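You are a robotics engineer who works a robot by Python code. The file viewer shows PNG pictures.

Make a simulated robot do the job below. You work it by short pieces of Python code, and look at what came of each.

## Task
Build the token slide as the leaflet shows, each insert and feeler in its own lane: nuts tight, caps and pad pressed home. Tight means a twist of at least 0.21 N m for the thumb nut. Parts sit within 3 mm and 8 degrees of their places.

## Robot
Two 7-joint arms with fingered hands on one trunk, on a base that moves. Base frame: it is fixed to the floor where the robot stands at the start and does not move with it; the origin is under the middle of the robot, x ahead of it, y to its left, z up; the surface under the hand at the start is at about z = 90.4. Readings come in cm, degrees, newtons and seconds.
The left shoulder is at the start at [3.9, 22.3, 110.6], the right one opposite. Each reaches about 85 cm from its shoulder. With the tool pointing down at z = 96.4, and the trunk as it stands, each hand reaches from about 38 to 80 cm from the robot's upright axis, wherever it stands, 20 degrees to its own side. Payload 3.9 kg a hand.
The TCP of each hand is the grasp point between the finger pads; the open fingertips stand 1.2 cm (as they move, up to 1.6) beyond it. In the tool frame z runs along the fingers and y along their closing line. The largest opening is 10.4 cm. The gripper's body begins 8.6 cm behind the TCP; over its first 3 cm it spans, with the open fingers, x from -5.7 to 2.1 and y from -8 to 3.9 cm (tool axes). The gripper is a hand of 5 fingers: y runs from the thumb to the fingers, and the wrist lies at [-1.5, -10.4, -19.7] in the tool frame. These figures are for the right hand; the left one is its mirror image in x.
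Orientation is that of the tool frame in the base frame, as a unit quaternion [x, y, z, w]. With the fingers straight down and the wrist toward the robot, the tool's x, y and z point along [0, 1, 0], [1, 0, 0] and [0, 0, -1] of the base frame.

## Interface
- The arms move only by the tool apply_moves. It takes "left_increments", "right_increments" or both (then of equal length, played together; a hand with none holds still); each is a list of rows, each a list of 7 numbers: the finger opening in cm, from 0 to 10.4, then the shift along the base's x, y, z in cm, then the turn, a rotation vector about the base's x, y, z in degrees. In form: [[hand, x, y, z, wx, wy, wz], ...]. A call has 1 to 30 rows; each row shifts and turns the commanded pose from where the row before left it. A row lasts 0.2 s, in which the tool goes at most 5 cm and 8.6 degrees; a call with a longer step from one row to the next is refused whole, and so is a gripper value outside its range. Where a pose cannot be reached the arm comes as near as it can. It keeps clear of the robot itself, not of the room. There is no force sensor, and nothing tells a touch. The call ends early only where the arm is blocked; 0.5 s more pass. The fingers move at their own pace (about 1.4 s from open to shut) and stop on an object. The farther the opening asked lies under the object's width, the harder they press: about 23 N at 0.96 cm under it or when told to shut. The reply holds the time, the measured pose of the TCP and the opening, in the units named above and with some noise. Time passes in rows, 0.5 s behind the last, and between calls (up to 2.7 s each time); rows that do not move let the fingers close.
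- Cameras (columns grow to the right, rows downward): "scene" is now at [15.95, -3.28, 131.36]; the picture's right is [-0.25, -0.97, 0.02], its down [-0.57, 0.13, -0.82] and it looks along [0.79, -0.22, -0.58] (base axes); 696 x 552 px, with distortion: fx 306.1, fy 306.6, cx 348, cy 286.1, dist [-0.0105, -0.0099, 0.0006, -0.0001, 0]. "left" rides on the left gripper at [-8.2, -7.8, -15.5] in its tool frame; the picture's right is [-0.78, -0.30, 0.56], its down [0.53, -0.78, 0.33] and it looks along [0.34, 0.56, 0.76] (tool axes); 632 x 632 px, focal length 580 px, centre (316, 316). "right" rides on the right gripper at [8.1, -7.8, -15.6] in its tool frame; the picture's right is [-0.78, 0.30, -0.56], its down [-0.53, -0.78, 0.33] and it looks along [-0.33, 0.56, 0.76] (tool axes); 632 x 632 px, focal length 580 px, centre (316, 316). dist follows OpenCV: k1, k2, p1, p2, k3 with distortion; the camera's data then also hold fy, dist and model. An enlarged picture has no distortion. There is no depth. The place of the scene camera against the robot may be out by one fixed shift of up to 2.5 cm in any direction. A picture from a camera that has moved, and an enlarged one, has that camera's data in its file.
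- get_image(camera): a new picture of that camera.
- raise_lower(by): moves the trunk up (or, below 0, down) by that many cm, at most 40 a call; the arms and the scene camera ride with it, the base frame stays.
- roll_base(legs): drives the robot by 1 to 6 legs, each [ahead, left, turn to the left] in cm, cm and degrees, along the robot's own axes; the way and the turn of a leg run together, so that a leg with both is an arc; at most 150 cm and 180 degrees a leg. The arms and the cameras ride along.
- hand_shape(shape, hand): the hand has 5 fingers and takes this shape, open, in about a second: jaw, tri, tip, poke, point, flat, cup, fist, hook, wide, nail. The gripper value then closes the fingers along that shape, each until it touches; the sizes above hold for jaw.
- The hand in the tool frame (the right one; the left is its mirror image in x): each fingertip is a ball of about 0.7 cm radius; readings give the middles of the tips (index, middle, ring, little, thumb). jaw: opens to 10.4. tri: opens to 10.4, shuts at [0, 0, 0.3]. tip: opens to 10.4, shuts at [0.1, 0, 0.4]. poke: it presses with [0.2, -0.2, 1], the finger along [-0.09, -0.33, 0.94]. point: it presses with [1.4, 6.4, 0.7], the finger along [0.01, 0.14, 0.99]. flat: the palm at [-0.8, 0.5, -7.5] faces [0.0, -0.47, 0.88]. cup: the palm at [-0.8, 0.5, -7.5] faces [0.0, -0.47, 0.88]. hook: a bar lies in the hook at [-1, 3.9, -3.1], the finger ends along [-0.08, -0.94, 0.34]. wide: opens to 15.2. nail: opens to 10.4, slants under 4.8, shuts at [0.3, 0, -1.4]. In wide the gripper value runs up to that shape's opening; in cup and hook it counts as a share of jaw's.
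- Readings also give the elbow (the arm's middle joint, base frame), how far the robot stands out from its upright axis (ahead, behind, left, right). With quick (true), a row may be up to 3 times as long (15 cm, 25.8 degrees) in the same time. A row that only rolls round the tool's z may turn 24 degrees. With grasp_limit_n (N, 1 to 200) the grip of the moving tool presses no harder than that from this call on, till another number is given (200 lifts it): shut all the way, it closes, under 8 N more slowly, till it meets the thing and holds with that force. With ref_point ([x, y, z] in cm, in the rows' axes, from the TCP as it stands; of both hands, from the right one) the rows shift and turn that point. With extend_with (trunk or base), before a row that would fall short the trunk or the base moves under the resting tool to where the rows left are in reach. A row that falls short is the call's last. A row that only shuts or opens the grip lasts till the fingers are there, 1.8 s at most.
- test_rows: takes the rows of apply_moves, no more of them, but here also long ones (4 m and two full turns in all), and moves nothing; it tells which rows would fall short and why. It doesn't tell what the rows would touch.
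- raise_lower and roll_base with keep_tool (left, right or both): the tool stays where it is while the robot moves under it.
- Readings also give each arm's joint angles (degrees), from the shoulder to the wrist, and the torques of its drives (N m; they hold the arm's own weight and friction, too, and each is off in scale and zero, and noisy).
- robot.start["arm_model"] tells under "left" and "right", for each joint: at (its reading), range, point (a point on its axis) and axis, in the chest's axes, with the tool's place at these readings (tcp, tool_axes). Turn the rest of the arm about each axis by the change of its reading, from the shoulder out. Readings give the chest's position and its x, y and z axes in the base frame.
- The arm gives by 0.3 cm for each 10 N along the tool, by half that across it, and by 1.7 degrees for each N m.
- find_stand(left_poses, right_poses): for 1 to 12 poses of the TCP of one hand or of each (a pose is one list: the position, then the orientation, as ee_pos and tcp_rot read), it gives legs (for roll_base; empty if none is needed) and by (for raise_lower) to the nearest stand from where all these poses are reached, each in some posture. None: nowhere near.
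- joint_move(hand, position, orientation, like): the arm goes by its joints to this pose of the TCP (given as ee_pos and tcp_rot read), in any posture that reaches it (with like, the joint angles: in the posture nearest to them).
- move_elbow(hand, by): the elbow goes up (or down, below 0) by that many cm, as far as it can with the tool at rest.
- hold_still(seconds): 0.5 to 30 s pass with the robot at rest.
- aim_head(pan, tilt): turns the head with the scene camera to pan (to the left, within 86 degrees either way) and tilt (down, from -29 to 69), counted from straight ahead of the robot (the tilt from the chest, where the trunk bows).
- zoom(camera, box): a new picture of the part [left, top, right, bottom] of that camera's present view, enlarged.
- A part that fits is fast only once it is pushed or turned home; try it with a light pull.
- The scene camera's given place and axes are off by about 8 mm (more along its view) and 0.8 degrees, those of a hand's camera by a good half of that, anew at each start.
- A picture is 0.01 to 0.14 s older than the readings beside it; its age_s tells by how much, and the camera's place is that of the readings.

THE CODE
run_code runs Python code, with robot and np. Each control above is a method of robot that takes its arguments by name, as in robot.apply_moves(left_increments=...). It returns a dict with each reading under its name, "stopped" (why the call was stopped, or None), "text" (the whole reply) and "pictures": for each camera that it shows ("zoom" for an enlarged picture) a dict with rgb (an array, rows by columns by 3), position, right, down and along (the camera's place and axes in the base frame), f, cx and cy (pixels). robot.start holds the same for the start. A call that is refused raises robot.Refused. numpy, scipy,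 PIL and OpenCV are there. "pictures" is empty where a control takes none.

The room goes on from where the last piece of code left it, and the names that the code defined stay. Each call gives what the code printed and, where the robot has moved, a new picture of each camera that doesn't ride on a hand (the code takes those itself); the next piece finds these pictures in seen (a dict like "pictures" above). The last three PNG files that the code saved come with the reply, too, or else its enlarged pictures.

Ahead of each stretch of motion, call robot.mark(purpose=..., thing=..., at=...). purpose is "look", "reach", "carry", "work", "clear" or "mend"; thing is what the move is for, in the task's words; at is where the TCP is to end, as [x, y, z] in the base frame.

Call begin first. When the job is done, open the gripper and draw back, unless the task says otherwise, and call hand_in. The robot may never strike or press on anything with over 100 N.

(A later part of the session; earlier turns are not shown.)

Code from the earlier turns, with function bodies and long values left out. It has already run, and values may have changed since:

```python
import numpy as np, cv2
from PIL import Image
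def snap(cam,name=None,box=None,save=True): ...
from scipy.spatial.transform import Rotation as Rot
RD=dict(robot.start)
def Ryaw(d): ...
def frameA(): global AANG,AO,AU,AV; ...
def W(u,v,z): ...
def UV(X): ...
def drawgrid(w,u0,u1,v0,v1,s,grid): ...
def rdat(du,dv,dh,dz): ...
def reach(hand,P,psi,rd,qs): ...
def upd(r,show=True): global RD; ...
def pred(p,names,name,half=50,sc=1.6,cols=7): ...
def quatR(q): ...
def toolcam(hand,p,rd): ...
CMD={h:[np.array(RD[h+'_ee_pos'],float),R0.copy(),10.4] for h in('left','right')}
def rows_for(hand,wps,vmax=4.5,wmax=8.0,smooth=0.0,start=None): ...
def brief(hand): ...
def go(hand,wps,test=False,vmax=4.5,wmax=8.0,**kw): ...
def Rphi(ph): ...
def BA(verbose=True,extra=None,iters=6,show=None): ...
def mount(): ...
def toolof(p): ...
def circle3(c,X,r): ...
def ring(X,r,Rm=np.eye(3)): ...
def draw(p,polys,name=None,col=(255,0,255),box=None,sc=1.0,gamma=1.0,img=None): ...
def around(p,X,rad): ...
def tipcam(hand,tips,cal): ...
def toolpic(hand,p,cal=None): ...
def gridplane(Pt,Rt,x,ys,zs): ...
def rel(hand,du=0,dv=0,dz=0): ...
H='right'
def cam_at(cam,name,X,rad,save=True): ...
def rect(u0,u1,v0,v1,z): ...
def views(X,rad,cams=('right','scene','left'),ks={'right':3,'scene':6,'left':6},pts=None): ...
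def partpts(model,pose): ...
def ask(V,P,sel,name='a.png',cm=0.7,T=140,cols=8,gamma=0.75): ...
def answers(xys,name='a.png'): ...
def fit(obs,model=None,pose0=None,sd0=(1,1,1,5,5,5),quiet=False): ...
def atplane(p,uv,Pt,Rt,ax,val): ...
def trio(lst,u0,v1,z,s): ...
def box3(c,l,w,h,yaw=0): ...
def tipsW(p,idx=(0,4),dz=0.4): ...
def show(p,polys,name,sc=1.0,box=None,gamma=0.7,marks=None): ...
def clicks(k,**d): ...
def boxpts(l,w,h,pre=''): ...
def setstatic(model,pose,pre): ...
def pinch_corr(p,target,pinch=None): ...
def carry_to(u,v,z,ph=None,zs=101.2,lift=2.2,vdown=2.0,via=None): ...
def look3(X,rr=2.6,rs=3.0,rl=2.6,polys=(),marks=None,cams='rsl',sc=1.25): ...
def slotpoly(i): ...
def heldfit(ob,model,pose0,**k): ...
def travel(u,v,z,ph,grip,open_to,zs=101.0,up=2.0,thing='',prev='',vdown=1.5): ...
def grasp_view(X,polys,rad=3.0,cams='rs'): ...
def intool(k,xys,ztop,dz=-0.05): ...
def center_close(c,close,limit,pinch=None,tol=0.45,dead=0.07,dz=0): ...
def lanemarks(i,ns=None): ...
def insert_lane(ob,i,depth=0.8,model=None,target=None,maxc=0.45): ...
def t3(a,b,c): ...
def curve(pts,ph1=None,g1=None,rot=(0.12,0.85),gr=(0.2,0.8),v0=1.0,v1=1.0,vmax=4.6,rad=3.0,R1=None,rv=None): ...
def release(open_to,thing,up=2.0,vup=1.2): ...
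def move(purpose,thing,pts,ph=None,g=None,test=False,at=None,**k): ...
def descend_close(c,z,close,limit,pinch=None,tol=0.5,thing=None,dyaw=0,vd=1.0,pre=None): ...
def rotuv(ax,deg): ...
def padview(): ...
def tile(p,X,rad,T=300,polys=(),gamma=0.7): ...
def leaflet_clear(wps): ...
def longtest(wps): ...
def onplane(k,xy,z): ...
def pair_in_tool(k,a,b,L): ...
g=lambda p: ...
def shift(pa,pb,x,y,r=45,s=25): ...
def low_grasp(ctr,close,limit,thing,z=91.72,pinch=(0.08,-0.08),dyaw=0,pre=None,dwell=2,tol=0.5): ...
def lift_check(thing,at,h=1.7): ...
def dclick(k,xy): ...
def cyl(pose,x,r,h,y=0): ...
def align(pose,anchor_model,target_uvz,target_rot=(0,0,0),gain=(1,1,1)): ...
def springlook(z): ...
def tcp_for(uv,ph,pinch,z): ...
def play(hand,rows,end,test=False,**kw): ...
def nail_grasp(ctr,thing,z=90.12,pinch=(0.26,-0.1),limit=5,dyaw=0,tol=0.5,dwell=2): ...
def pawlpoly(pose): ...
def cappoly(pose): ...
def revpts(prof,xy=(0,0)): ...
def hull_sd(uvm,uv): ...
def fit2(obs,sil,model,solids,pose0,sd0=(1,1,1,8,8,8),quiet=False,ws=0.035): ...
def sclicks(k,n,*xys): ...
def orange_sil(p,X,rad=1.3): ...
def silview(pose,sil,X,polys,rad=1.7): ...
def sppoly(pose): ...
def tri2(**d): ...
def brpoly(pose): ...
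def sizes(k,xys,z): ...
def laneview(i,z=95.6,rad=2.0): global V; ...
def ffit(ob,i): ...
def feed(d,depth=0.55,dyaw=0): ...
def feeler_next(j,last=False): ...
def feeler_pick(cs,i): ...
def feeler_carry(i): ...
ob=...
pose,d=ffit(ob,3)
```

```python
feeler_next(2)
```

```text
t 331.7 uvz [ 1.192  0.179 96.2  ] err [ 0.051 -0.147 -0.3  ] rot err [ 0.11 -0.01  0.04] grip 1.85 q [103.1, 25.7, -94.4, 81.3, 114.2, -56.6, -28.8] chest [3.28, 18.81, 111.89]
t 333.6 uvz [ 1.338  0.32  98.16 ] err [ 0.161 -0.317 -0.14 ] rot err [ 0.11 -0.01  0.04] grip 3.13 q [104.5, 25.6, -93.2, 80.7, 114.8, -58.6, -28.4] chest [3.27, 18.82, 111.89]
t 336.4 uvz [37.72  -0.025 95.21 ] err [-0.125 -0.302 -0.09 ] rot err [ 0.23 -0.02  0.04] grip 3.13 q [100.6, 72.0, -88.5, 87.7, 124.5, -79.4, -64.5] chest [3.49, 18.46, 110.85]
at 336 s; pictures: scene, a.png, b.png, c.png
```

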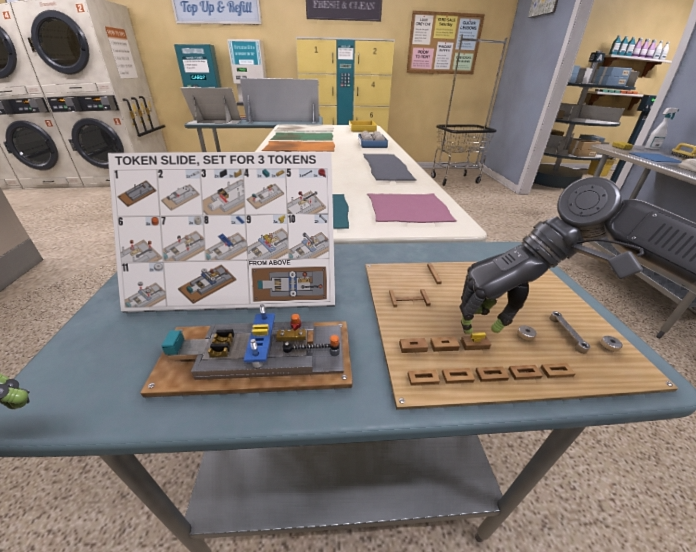

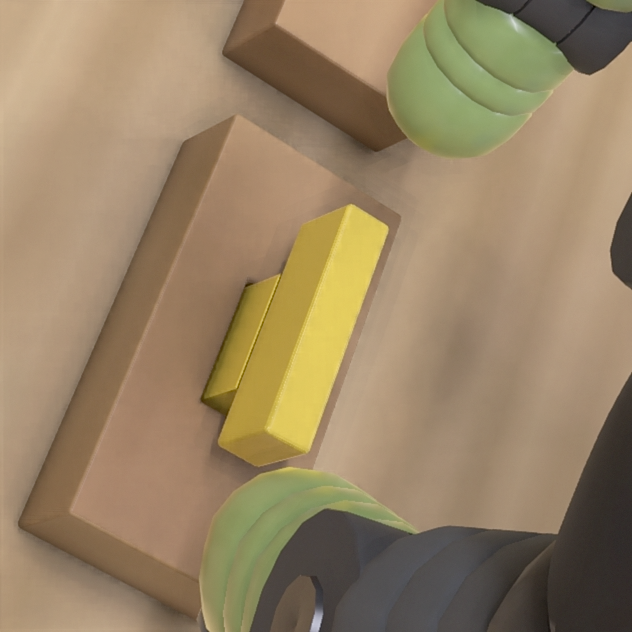

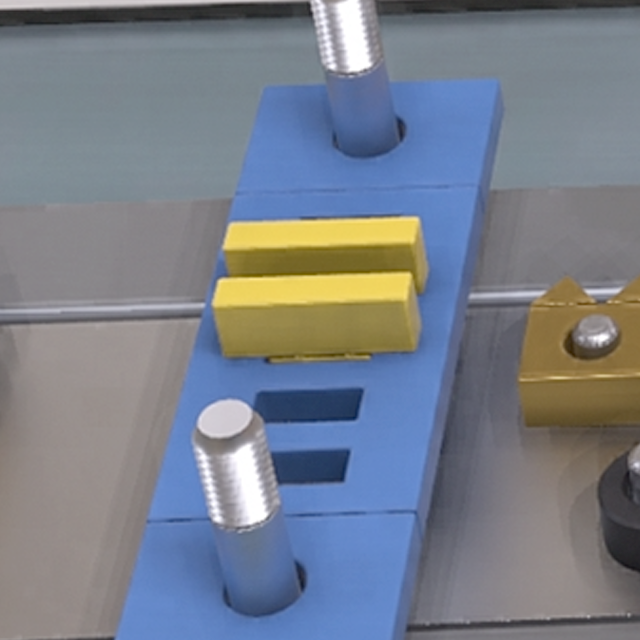

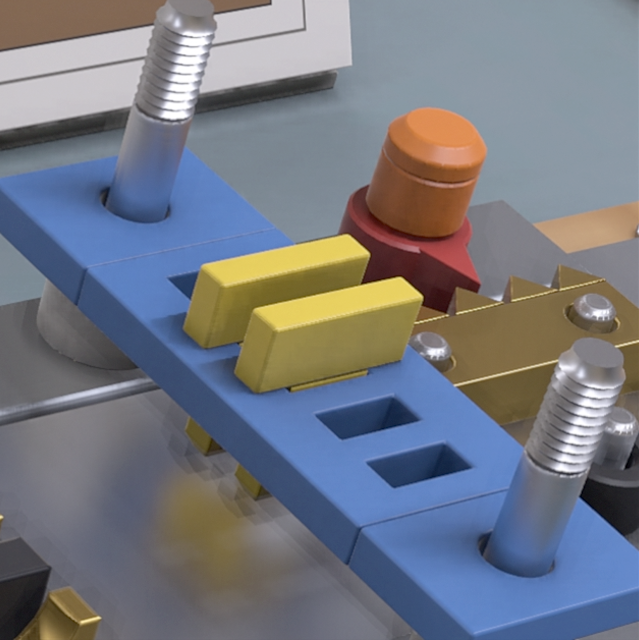

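```python
V=feeler_pick([(351,204),(389,225),(308,452),(266,429)],5)
```

```text
in tool [[0.22, 1.23, 2.03], [-0.24, 1.25, 2.03], [-0.24, -1.12, 2.03], [0.23, -1.13, 2.03]] mean [-0.01  0.06  2.03]
yaw -0.03772423093644465 len 2.368140656281166
centre by uv [-0.13  0.07 -0.  ]
t 339.4 uvz [37.356  0.169 93.56 ] err [ 0.043 -0.095 -0.06 ] rot err [ 0.23 -0.02  0.04] grip 1.9 q [97.0, 71.5, -88.3, 87.4, 123.9, -76.8, -66.1] chest [3.41, 18.5, 111.4]
[0.03, 1.65, 0.41] [-0.02, -1.88, 0.28]
t 340.6 uvz [37.488  0.123 95.4  ] err [-0.027 -0.215 -0.22 ] rot err [ 0.23 -0.02  0.04] grip 1.9 q [98.5, 71.2, -87.0, 87.1, 124.0, -79.1, -64.5] chest [3.41, 18.51, 111.4]
[0.03, 1.65, 0.41] [-0.02, -1.88, 0.28]
at 341 s; pictures: scene, a.png, b.png
```

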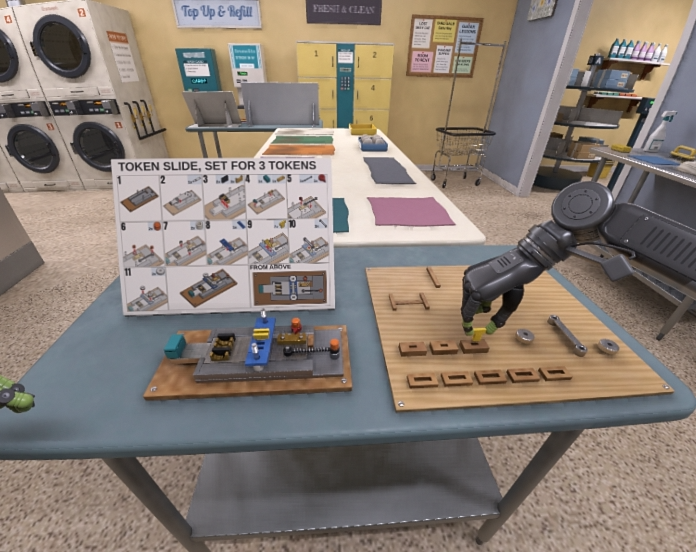

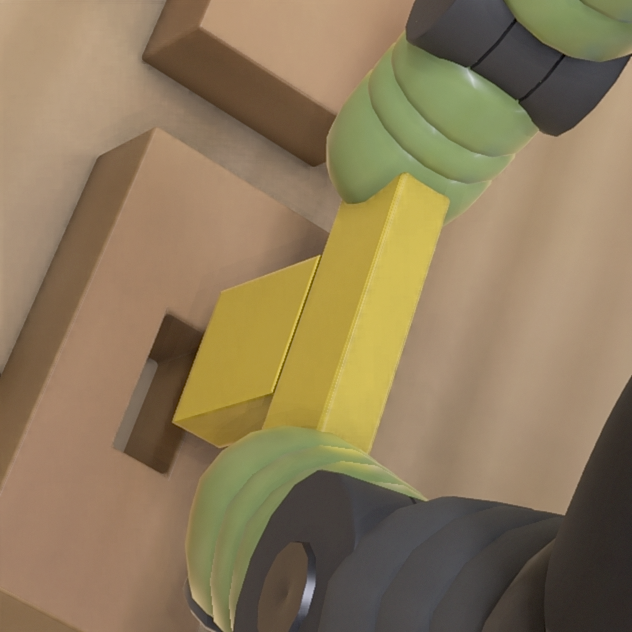

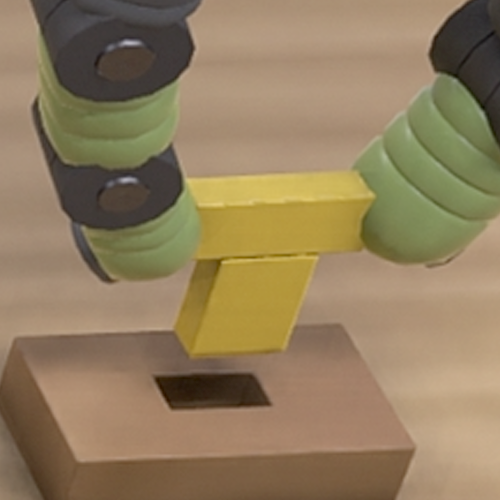

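```python
s=UV(CMD[H][0]);T=np.array([1.14,-1.92,98.35])
move('carry','yellow feeler',[(s[0]-0.6,s[1],99.3),(T[0]+4,T[1]*0.8,100.6),(T[0],T[1],100.2),tuple(T)],90,None,at=(T[0],T[1],96.5),v1=0.5)
laneview(5,96.0,2.3)
```

```text
t 344.3 uvz [ 1.26  -1.937 98.17 ] err [-0.04  -0.114 -0.18 ] rot err [ 0.11 -0.01  0.04] grip 1.7 q [103.2, 27.2, -90.0, 86.3, 110.6, -59.3, -23.1] chest [3.42, 18.64, 111.69]
at 344 s; pictures: scene, a.png, b.png, c.png
```

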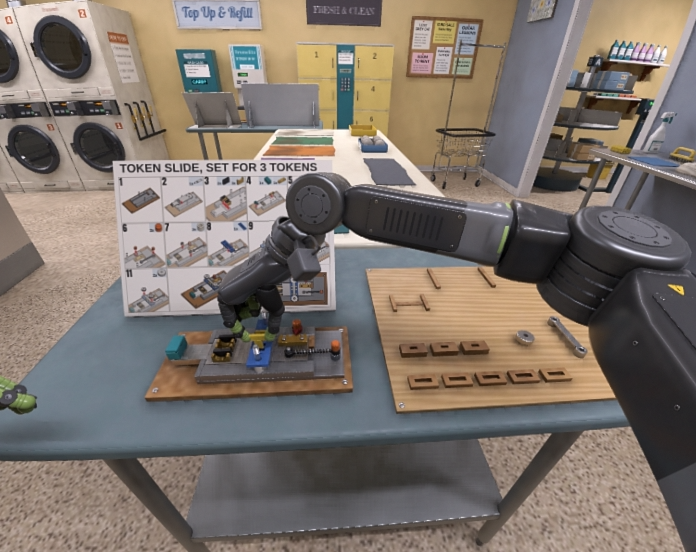

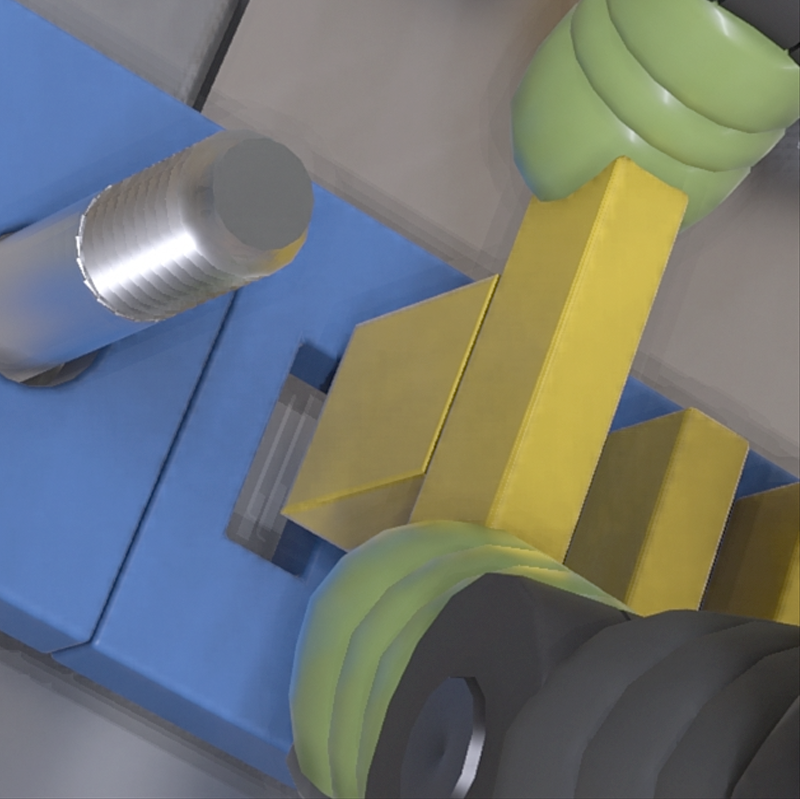

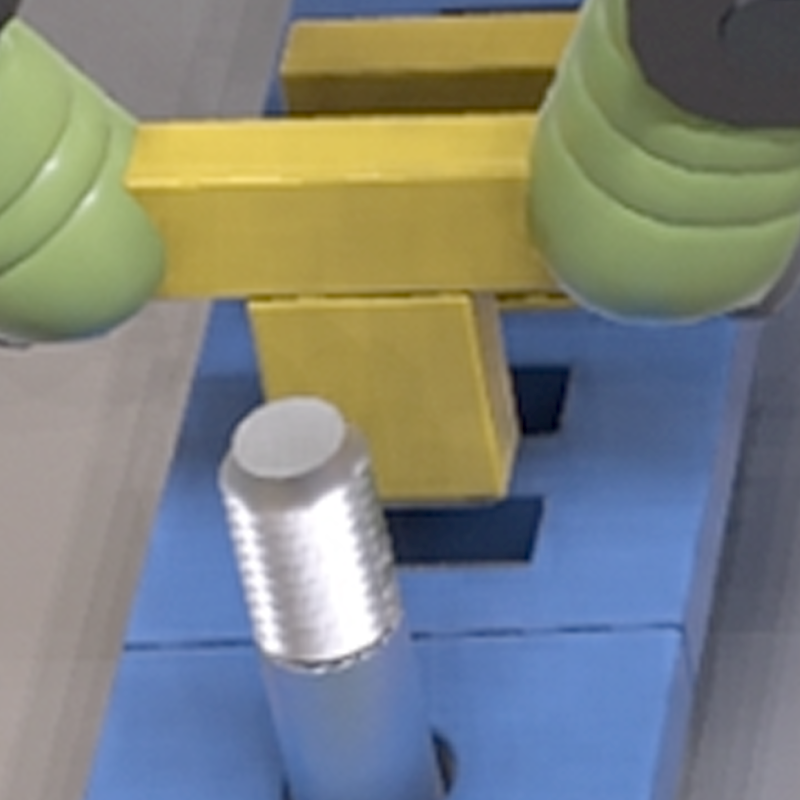

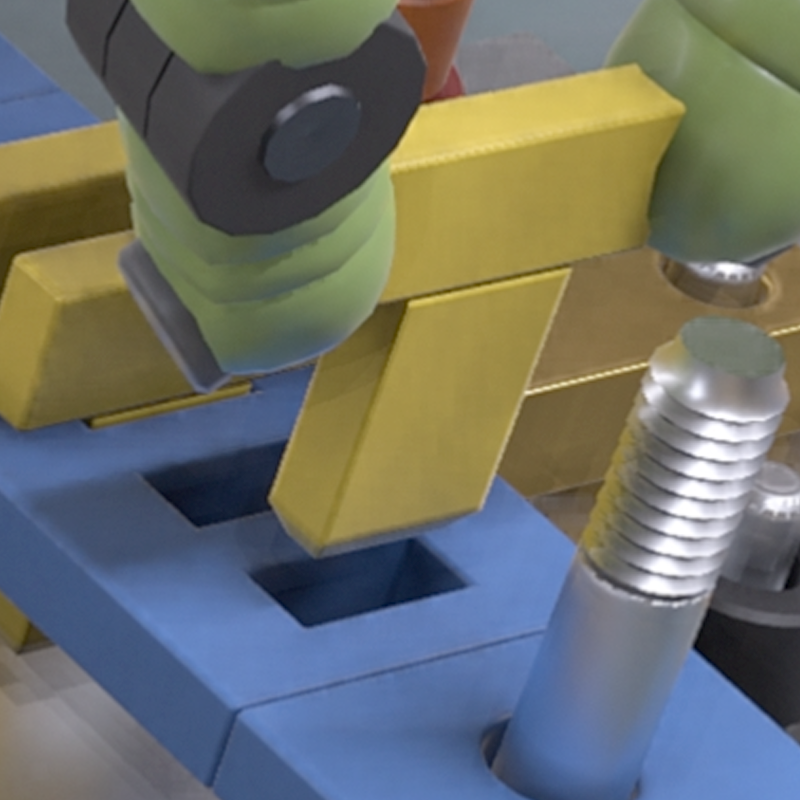

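```python
ob=clicks('a',nl=(357,324),nr=(281,513),fr=(345,552),tnl=(499,274),tnr=(425,473),NL=(620,156),FL=(688,196),B5nl=(301,339),B5nr=(224,535),B5fr=(302,579),Bsnr=(91,641))
ob+=clicks('b',nr=(506,496),fr=(519,433),tnl=(249,301),tnr=(471,293),NL=(123,185),FL=(136,124),B5nr=(533,564),B5fr=(546,495),B4fr=(573,364),B4nr=(561,433),Bsnl=(125,648),Bsnr=(684,627))
ob+=clicks('c',nl=(317,550),nr=(484,506),fl=(270,498),tnl=(409,302),tnr=(571,268),NR=(686,109),FR=(638,64),B5fl=(247,574),B5nl=(305,630),B5nr=(473,586),B4fl=(140,475),B4nl=(197,529),Bsnl=(238,710))
pose,d=ffit(ob,5);assert np.abs(d[:2]).max()<0.25 and abs(pose[5])<2.5
feed(d);laneview(5,95.6,2.3)
```

```text
pose [ 1.224 -2.097 97.949  0.593  0.376 -0.015] sd [0.015 0.015 0.013 0.337 0.389 0.541]
res r.nl:0.03 r.nr:0.02 r.fr:0.03 r.tnl:0.03 r.tnr:0.02 r.NL:0.02 r.FL:0.01 r.B5nl:0.01 r.B5nr:0.00 r.B5fr:0.01 r.Bsnr:0.01 s.nr:0.03 s.fr:0.03 s.tnl:0.04 s.tnr:0.02 s.NL:0.00 s.FL:0.03 s.B5nr:0.01 s.B5fr:0.02 s.B4fr:0.02 s.B4nr:0.00 s.Bsnl:0.00 s.Bsnr:0.02 l.nl:0.03 l.nr:0.07 l.fl:0.06 l.tnl:0.02 l.tnr:0.04 l.NR:0.07 l.FR:0.05 l.B5fl:0.01 l.B5nl:0.01 l.B5nr:0.01 l.B4fl:0.01 l.B4nl:0.00 l.Bsnl:0.01 | sil 
bottom [ 1.207 -2.07  95.329] corr [ 0.061 -0.057 -0.453]
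t 345.9 uvz [ 1.249 -1.776 97.17 ] err [ 0.188 -0.086 -0.177] rot err [ 0.11 -0.01  0.04] grip 1.7 q [102.2, 27.6, -90.2, 86.9, 109.8, -58.5, -23.1] chest [3.43, 18.65, 111.69]
[-0.03 -0.58 -0.03 -0.47  0.1  -0.11 -0.09] [0.0, 1.66, 0.4] [0.03, -1.89, 0.31] [ 1.201 -1.977 97.347]
at 346 s; pictures: scene, a.png, b.png, c.png
```

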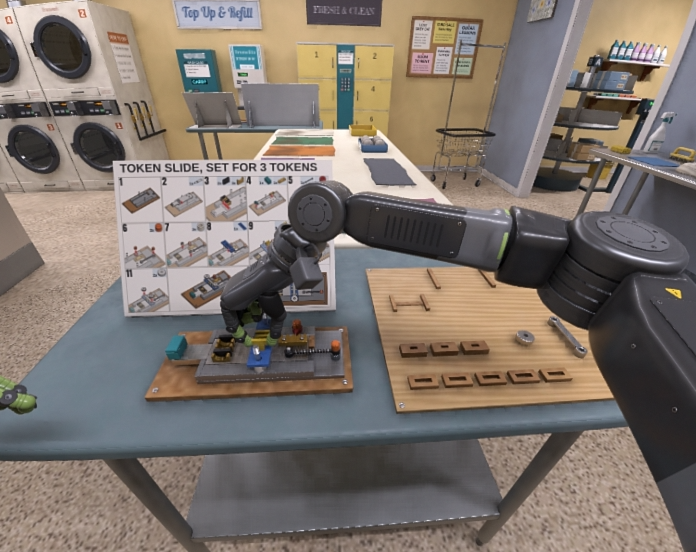

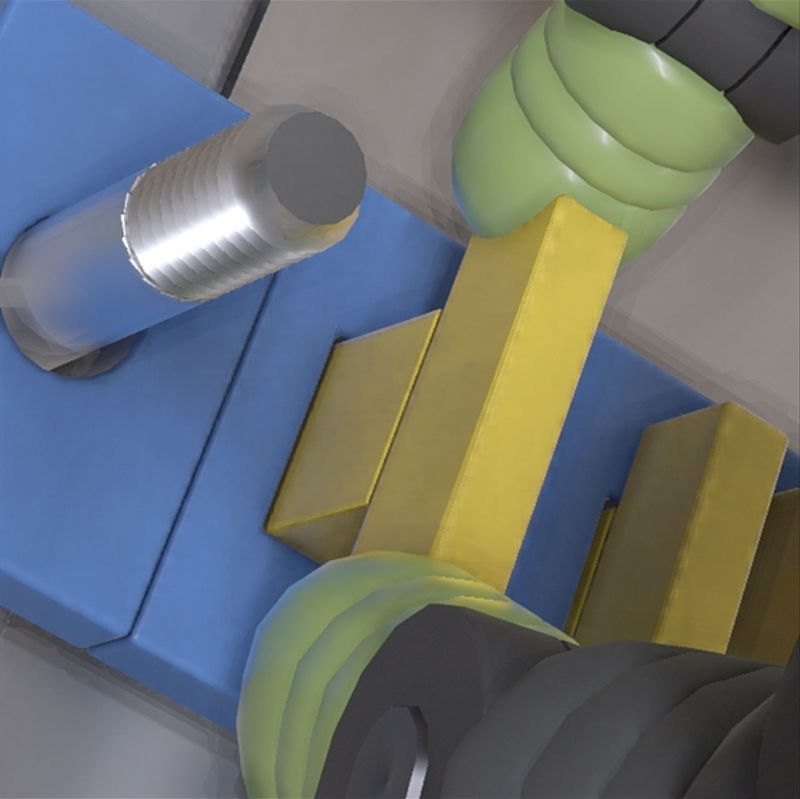

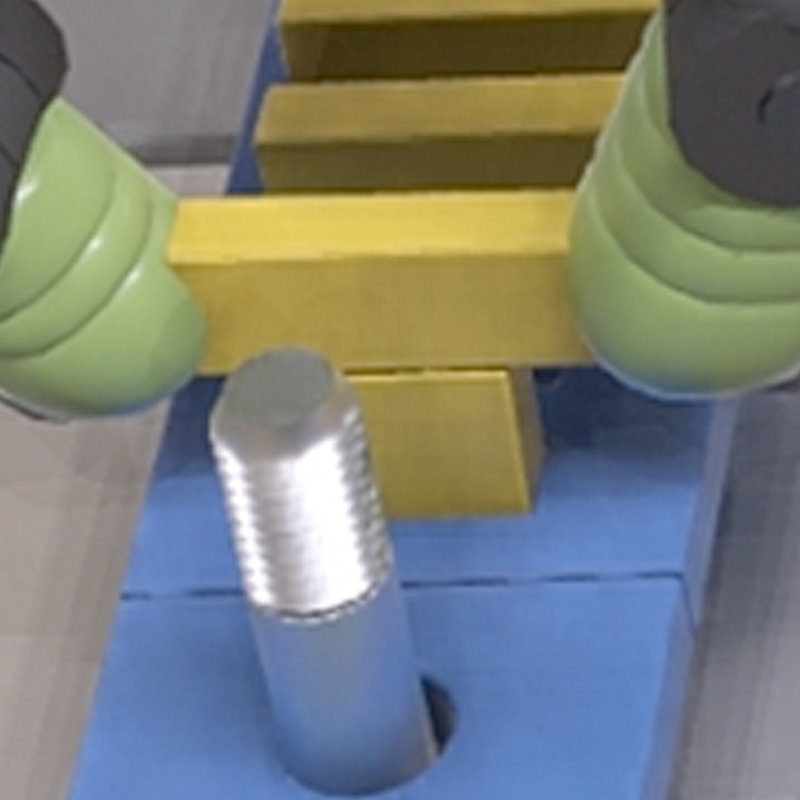

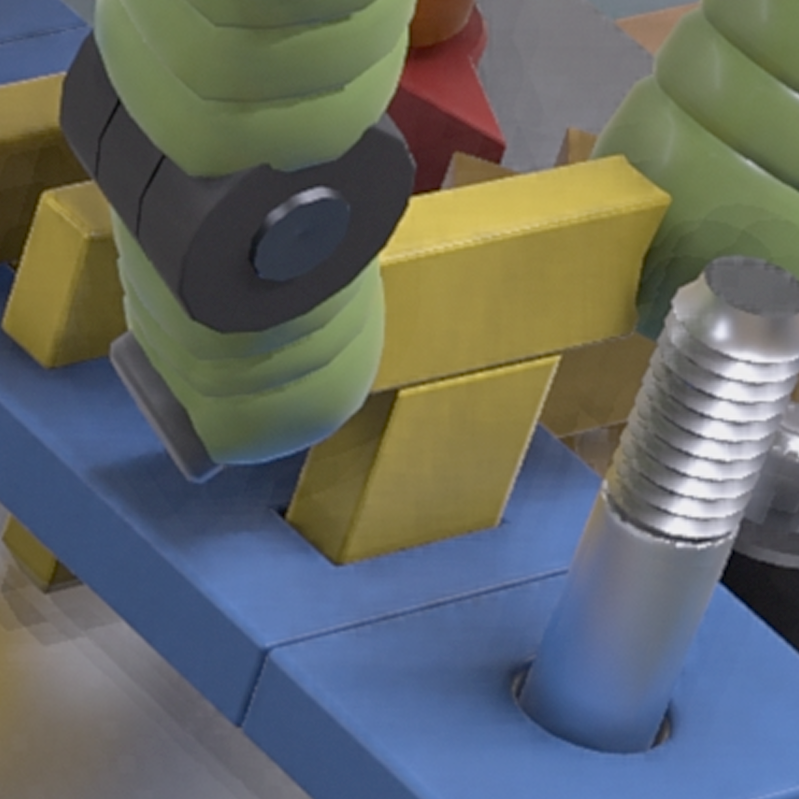

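```python
BAR=np.array([55.79,1.74])
def tst(wps):
    rows=[];P,Rm,g=CMD[H]
    for P2,R2 in wps:
        rows.append([g]+list(map(float,P2-P))+list(map(float,np.degrees(Rot.from_matrix(R2@Rm.T).as_rotvec()))));P,Rm=P2,R2
    t=robot.test_rows(right_increments=rows)['text'];print(t.split('right fingertips')[0][:600])
up=(W(2,-1,101),Rphi(90))
print('88:');tst([up,(W(*BAR,98),Rphi(88.4)),(W(*BAR,92),Rphi(88.4))])
print('-91:');tst([up,(W(30,0,101),Rphi(0)),(W(*BAR,98),Rphi(-91.6)),(W(*BAR,92),Rphi(-91.6)),(W(*BAR,100),Rphi(-91.6)),(W(1.3,0,101),Rphi(-90)),(W(1.3,0,96.5),Rphi(-90))])
print(robot.start['arm_model']['right'])
```

```text
88:
every row is in reach

-91:
every row is in reach

{'at': [127.05, 63.8, -59.74, 99.56, -88.33, 115.24, -144.57], 'range': [[-66.0, 170.0], [-23.0, 147.0], [-147.0, 147.0], [2.0, 144.0], [-164.0, 164.0], [-115.0, 115.0], [-172.0, 172.0]], 'point': [[3.85, -15.16, 0.08], [3.85, -22.11, 0.09], [7.31, -30.92, 2.73], [16.0, -50.72, 10.61], [19.23, -47.27, 19.29], [24.39, -36.44, 35.99], [28.13, -36.46, 31.96]], 'axis': [[-0.0002, -1.0, 0.0018], [0.6035, -0.0015, -0.7973], [0.3518, -0.8969, 0.268], [-0.8819, -0.2215, 0.4162], [0.2511, 0.5265, 0.8123], [-0.4246, 0.814, -0.3963], [0.6797, -0.0026, -0.7335]], 'slides': [False, False, False, False, False, False, False], 'tcp': [36.79, -35.0, 17.42], 'tool_axes': [[0.0007, 1.0, -0.0028], [0.9948, -0.0004, 0.1015], [0.1015, -0.0029, -0.9948]]}
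at 346 s; pictures: scene
```

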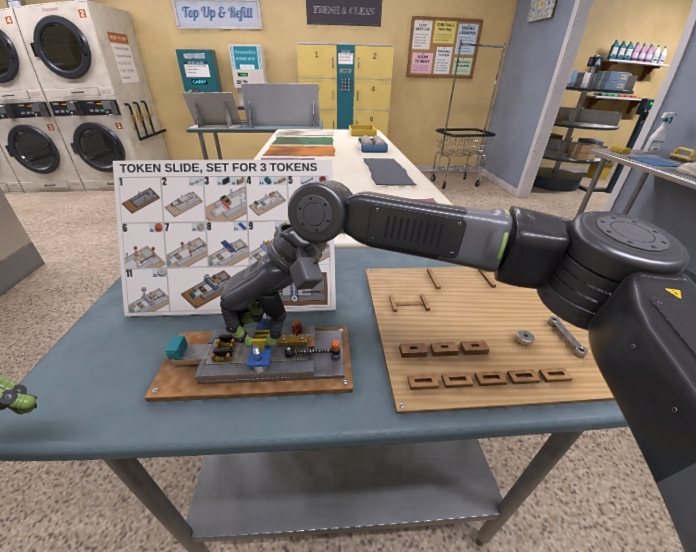

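```python
feeler_next(0,last=True)
s=UV(CMD[H][0]);T=np.array([BAR[0]-0.02,BAR[1]+0.08,94.3])
move('reach','grey bar',[(s[0]+0.6,s[1]+0.1,100.2),(T[0]-5,T[1],98.8),(T[0],T[1],96.4),tuple(T)],88.4,2.4,at=(T[0],T[1],92.35),v1=0.7)
V=grasp_view(W(*BAR,91.6),[ring(W(55.90,5.72,91.86),0.9),ring(W(55.68,-2.24,91.86),0.9)],rad=5.5);look3(W(1.3,0,95.3),rl=5,cams='l');
```

```text
t 346.8 uvz [ 1.395 -1.952 96.32 ] err [-0.012 -0.196 -0.18 ] rot err [ 0.11 -0.01  0.04] grip 1.7 q [101.4, 27.7, -90.5, 87.4, 109.0, -57.7, -23.0] chest [3.43, 18.64, 111.69]
t 348.6 uvz [ 1.25  -1.888 98.21 ] err [ 0.078 -0.066 -0.09 ] rot err [ 0.11 -0.01  0.04] grip 3.37 q [104.3, 27.5, -90.9, 86.7, 111.4, -58.8, -23.0] chest [3.48, 18.73, 111.47]
t 353.1 uvz [55.785  1.959 94.27 ] err [ 0.133 -0.042 -0.03 ] rot err [ 0.11 -0.01  0.26] grip 2.48 q [98.2, 72.3, -87.2, 53.3, 124.5, -97.7, -92.4] chest [3.49, 18.56, 111.26]
at 353 s; pictures: scene, a.png, b.png, c.png
```

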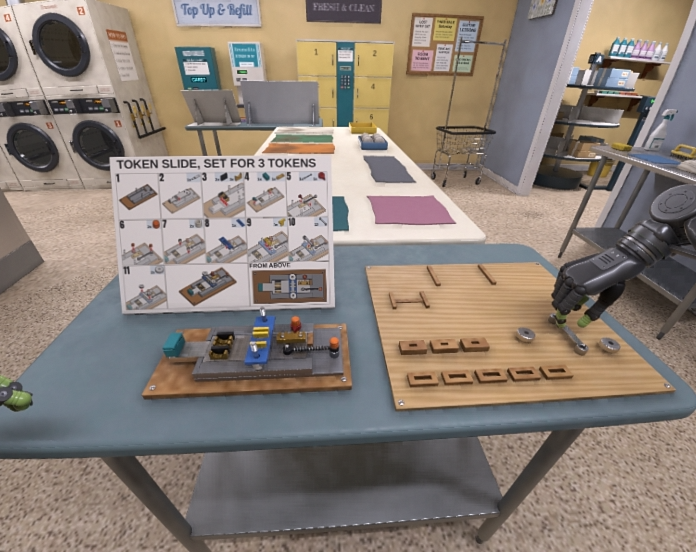

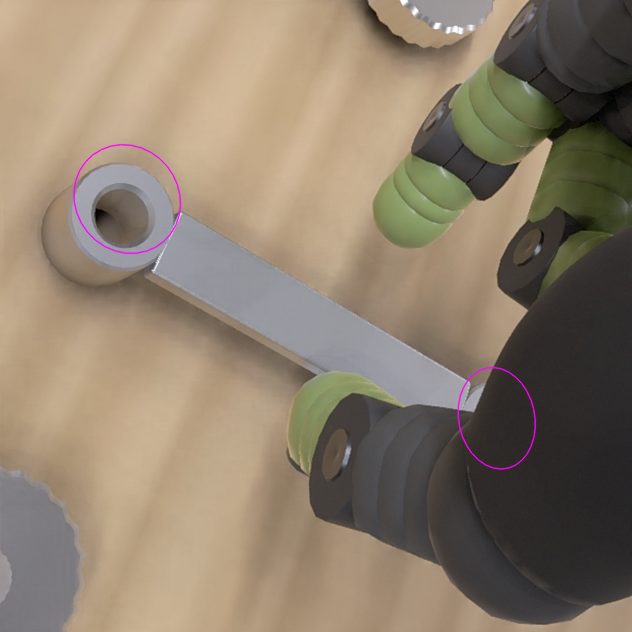

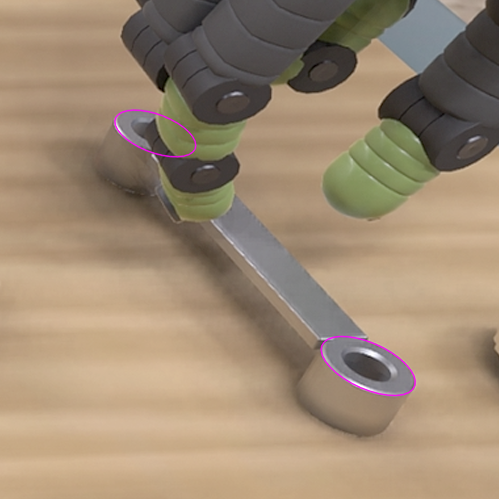

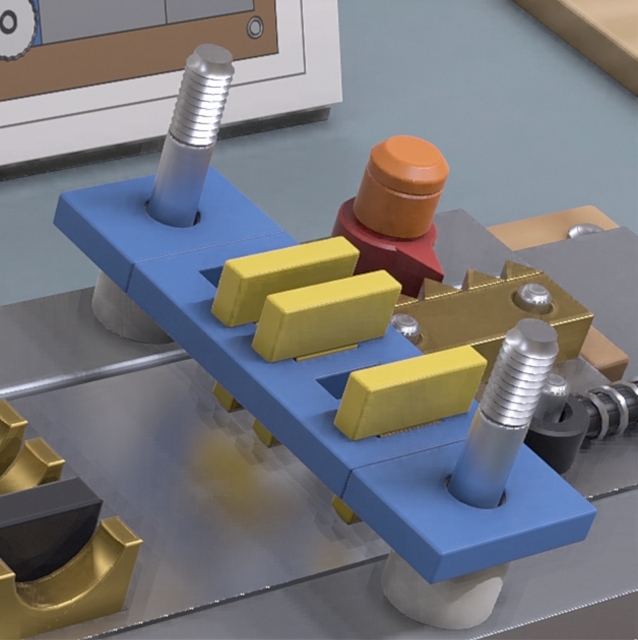

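```python
o=intool('a',[(181,213),(153,271),(469,383),(123,215),(325,369)],91.86,dz=-0.05)
print(np.degrees(np.arctan2(*(o[2]-o[0])[[1,0]]*[1,-1])),np.linalg.norm(o[2]-o[0]))
for n,b in(('a',[255,208,335,272]),('b',[112,250,252,314]),('c',[245,255,340,312])):
    p=snap('scene',box=b);Image.fromarray(p['rgb']).resize((int(p['rgb'].shape[1]*1.4),int(p['rgb'].shape[0]*1.4)),Image.LANCZOS).save(n+'.png')
```

```text
in tool [[3.29, 0.33, 2.39], [3.29, -0.78, 2.39], [-3.03, 0.36, 2.39], [4.14, -0.22, 2.39], [-0.17, -0.78, 2.39]] mean [ 1.51 -0.22  2.39]
0.30811582492168627 6.3190180951635355
at 353 s; pictures: a.png, b.png, c.png
```

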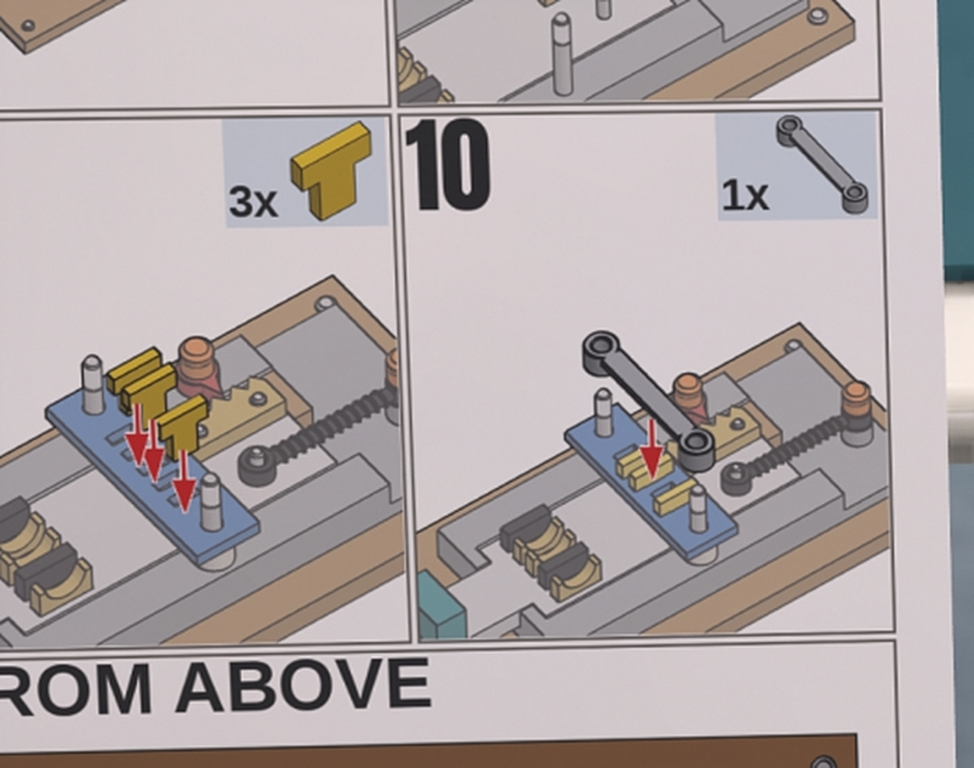

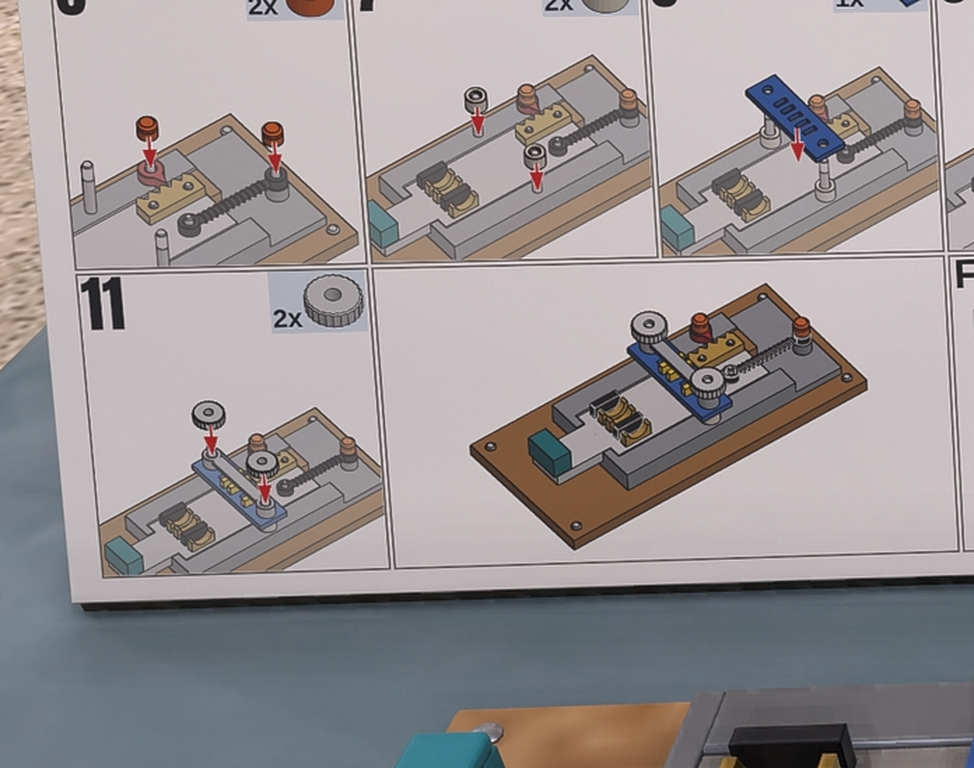

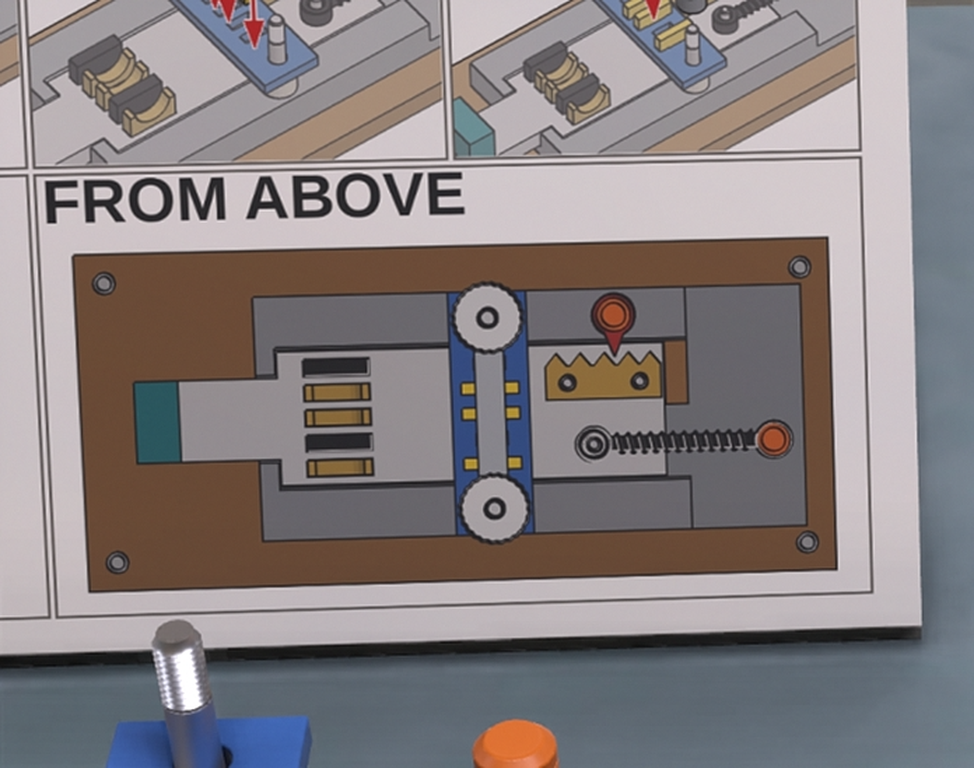

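```python
descend_close((0.14,-0.22),92.35,0.0,12,pinch=(0.05,-0.08),thing='grey bar',vd=0.5)
robot.mark(purpose='carry',thing='grey bar',at=[float(x) for x in W(1.3,0,97.3)])
go(H,[(None,None,None),(rel(H,0,0,0.4),None,None,0.4),(rel(H,0,0,1.7),None,None,0.6)]);print(RD['right_fingertips'][0],RD['right_fingertips'][4])
V=grasp_view(CMD[H][0]-[0,0,0.8],[],rad=5.5)
```

```text
centre by uv [ 0.14 -0.09  0.  ]
t 355.7 uvz [56.014  1.83  92.29 ] err [ 0.082 -0.125 -0.06 ] rot err [ 0.11 -0.01  0.26] grip 0.53 q [95.4, 72.7, -87.2, 53.5, 125.3, -95.7, -94.1] chest [3.48, 18.56, 111.26]
[0.1, 0.91, 0.34] [0.09, -1.22, 0.32]
t 357.4 uvz [56.     1.746 93.9  ] err [ 0.002 -0.095 -0.15 ] rot err [ 0.11 -0.01  0.26] grip 0.53 q [97.2, 72.6, -86.2, 53.4, 124.2, -97.7, -92.6] chest [3.49, 18.55, 111.26]
[0.1, 0.91, 0.34] [0.09, -1.22, 0.32]
at 357 s; pictures: scene, a.png, b.png
```

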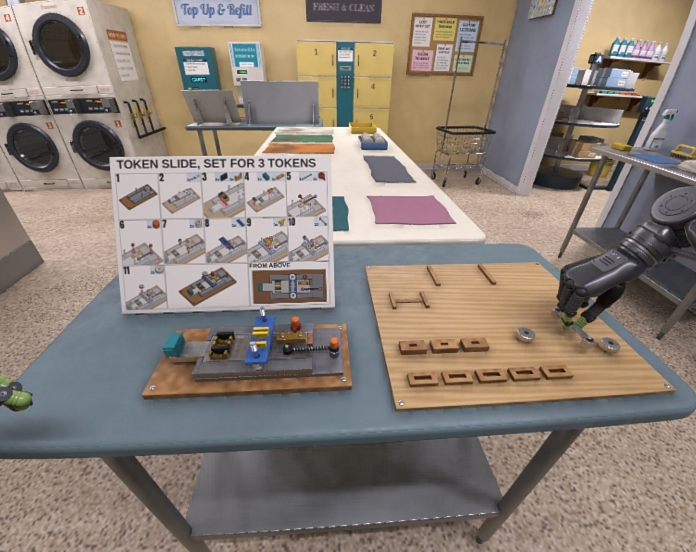

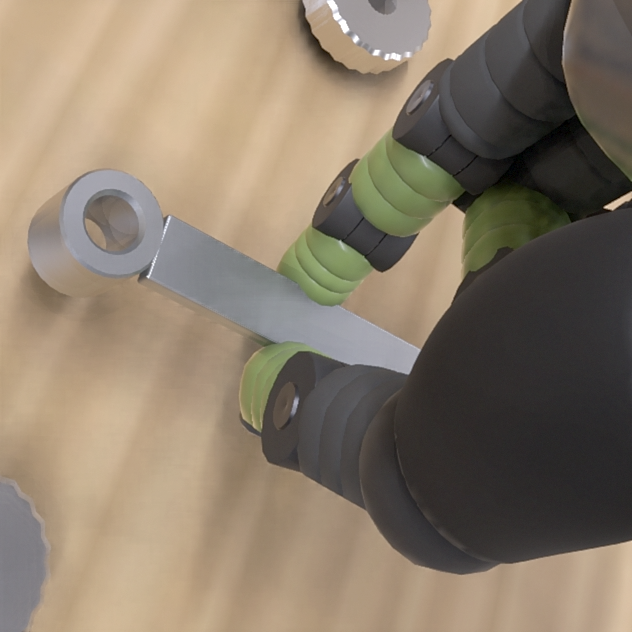

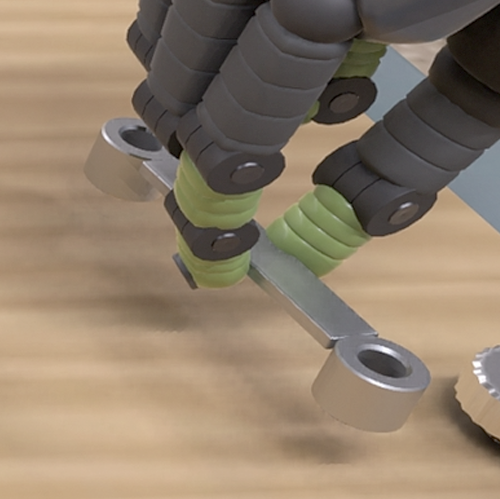

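```python
BM={'hN':(0,-3.99,0),'hF':(0,3.99,0),'bN':(0,-3.99,-1.38),'bF':(0,3.99,-1.38),'nl':(-0.55,-3.15,0),'nr':(0.55,-3.15,0),'fl':(-0.55,3.15,0),'fr':(0.55,3.15,0)}
BS={'bossN':revpts([(0.82,0),(0.88,-0.06),(0.88,-1.38)],(0,-3.99)),'bossF':revpts([(0.82,0),(0.88,-0.06),(0.88,-1.38)],(0,3.99))}
ob=clicks('a',hN=(111,222),nl=(169,215),nr=(146,277))+clicks('b',hN=(381,361),hF=(137,136),nl=(335,341),nr=(376,333))
sil=sclicks('a','bossN',(28,240),(45,205),(45,280),(75,296),(105,169))+sclicks('b','bossN',(312,393),(335,421),(375,433),(408,421),(431,378))+sclicks('b','bossF',(85,170),(100,190),(128,202),(103,128))
pose,Q=fit2(ob,sil,BM,BS,[55.8,1.74,93.56,0,0,-1.6]);print({k:Q[k].round(2) for k in('bN','bF')},UV(CMD[H][0]))
```

```text
pose [56.064  1.695 93.304 -0.34  -2.839  2.689] sd [0.094 0.089 0.119 0.259 0.768 0.256]
res r.hN:0.04 r.nl:0.02 r.nr:0.05 s.hN:0.07 s.hF:0.15 s.nl:0.06 s.nr:0.05 | sil r.bossN(5):-0.004/0.013 s.bossN(5):0.014/0.020 s.bossF(4):-0.015/0.024
{'bN': array([56.32, -2.3 , 91.95]), 'bF': array([55.95,  5.68, 91.9 ])} [55.907  1.726 94.05 ]
at 357 s; pictures: none, as the robot has not moved
```

```python
s=UV(CMD[H][0]);T=np.array([1.12,0.05,100.15])
move('carry','grey bar',[(s[0]-0.8,s[1],99.5),(T[0]+7,T[1],102.6),(T[0],T[1],102.1),tuple(T)],85.9,None,at=(T[0],T[1],97.3),v1=0.6,vmax=3.8)
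V=look3(W(1.3,0,98.5),rr=5.8,rs=5.8,rl=5.8)
for c,n in(('right','a'),('scene','b'),('left','c')): show(V[c],[],n+'.png',sc=1.6)
```

```text
t 362.5 uvz [ 1.338  0.269 99.96 ] err [ 0.173 -0.256 -0.19 ] rot err [0.24 0.08 0.23] grip 0.57 q [106.0, 26.3, -90.6, 82.4, 111.8, -60.2, -21.5] chest [3.59, 18.76, 111.49]
at 362 s; pictures: scene, a.png, b.png, c.png
```

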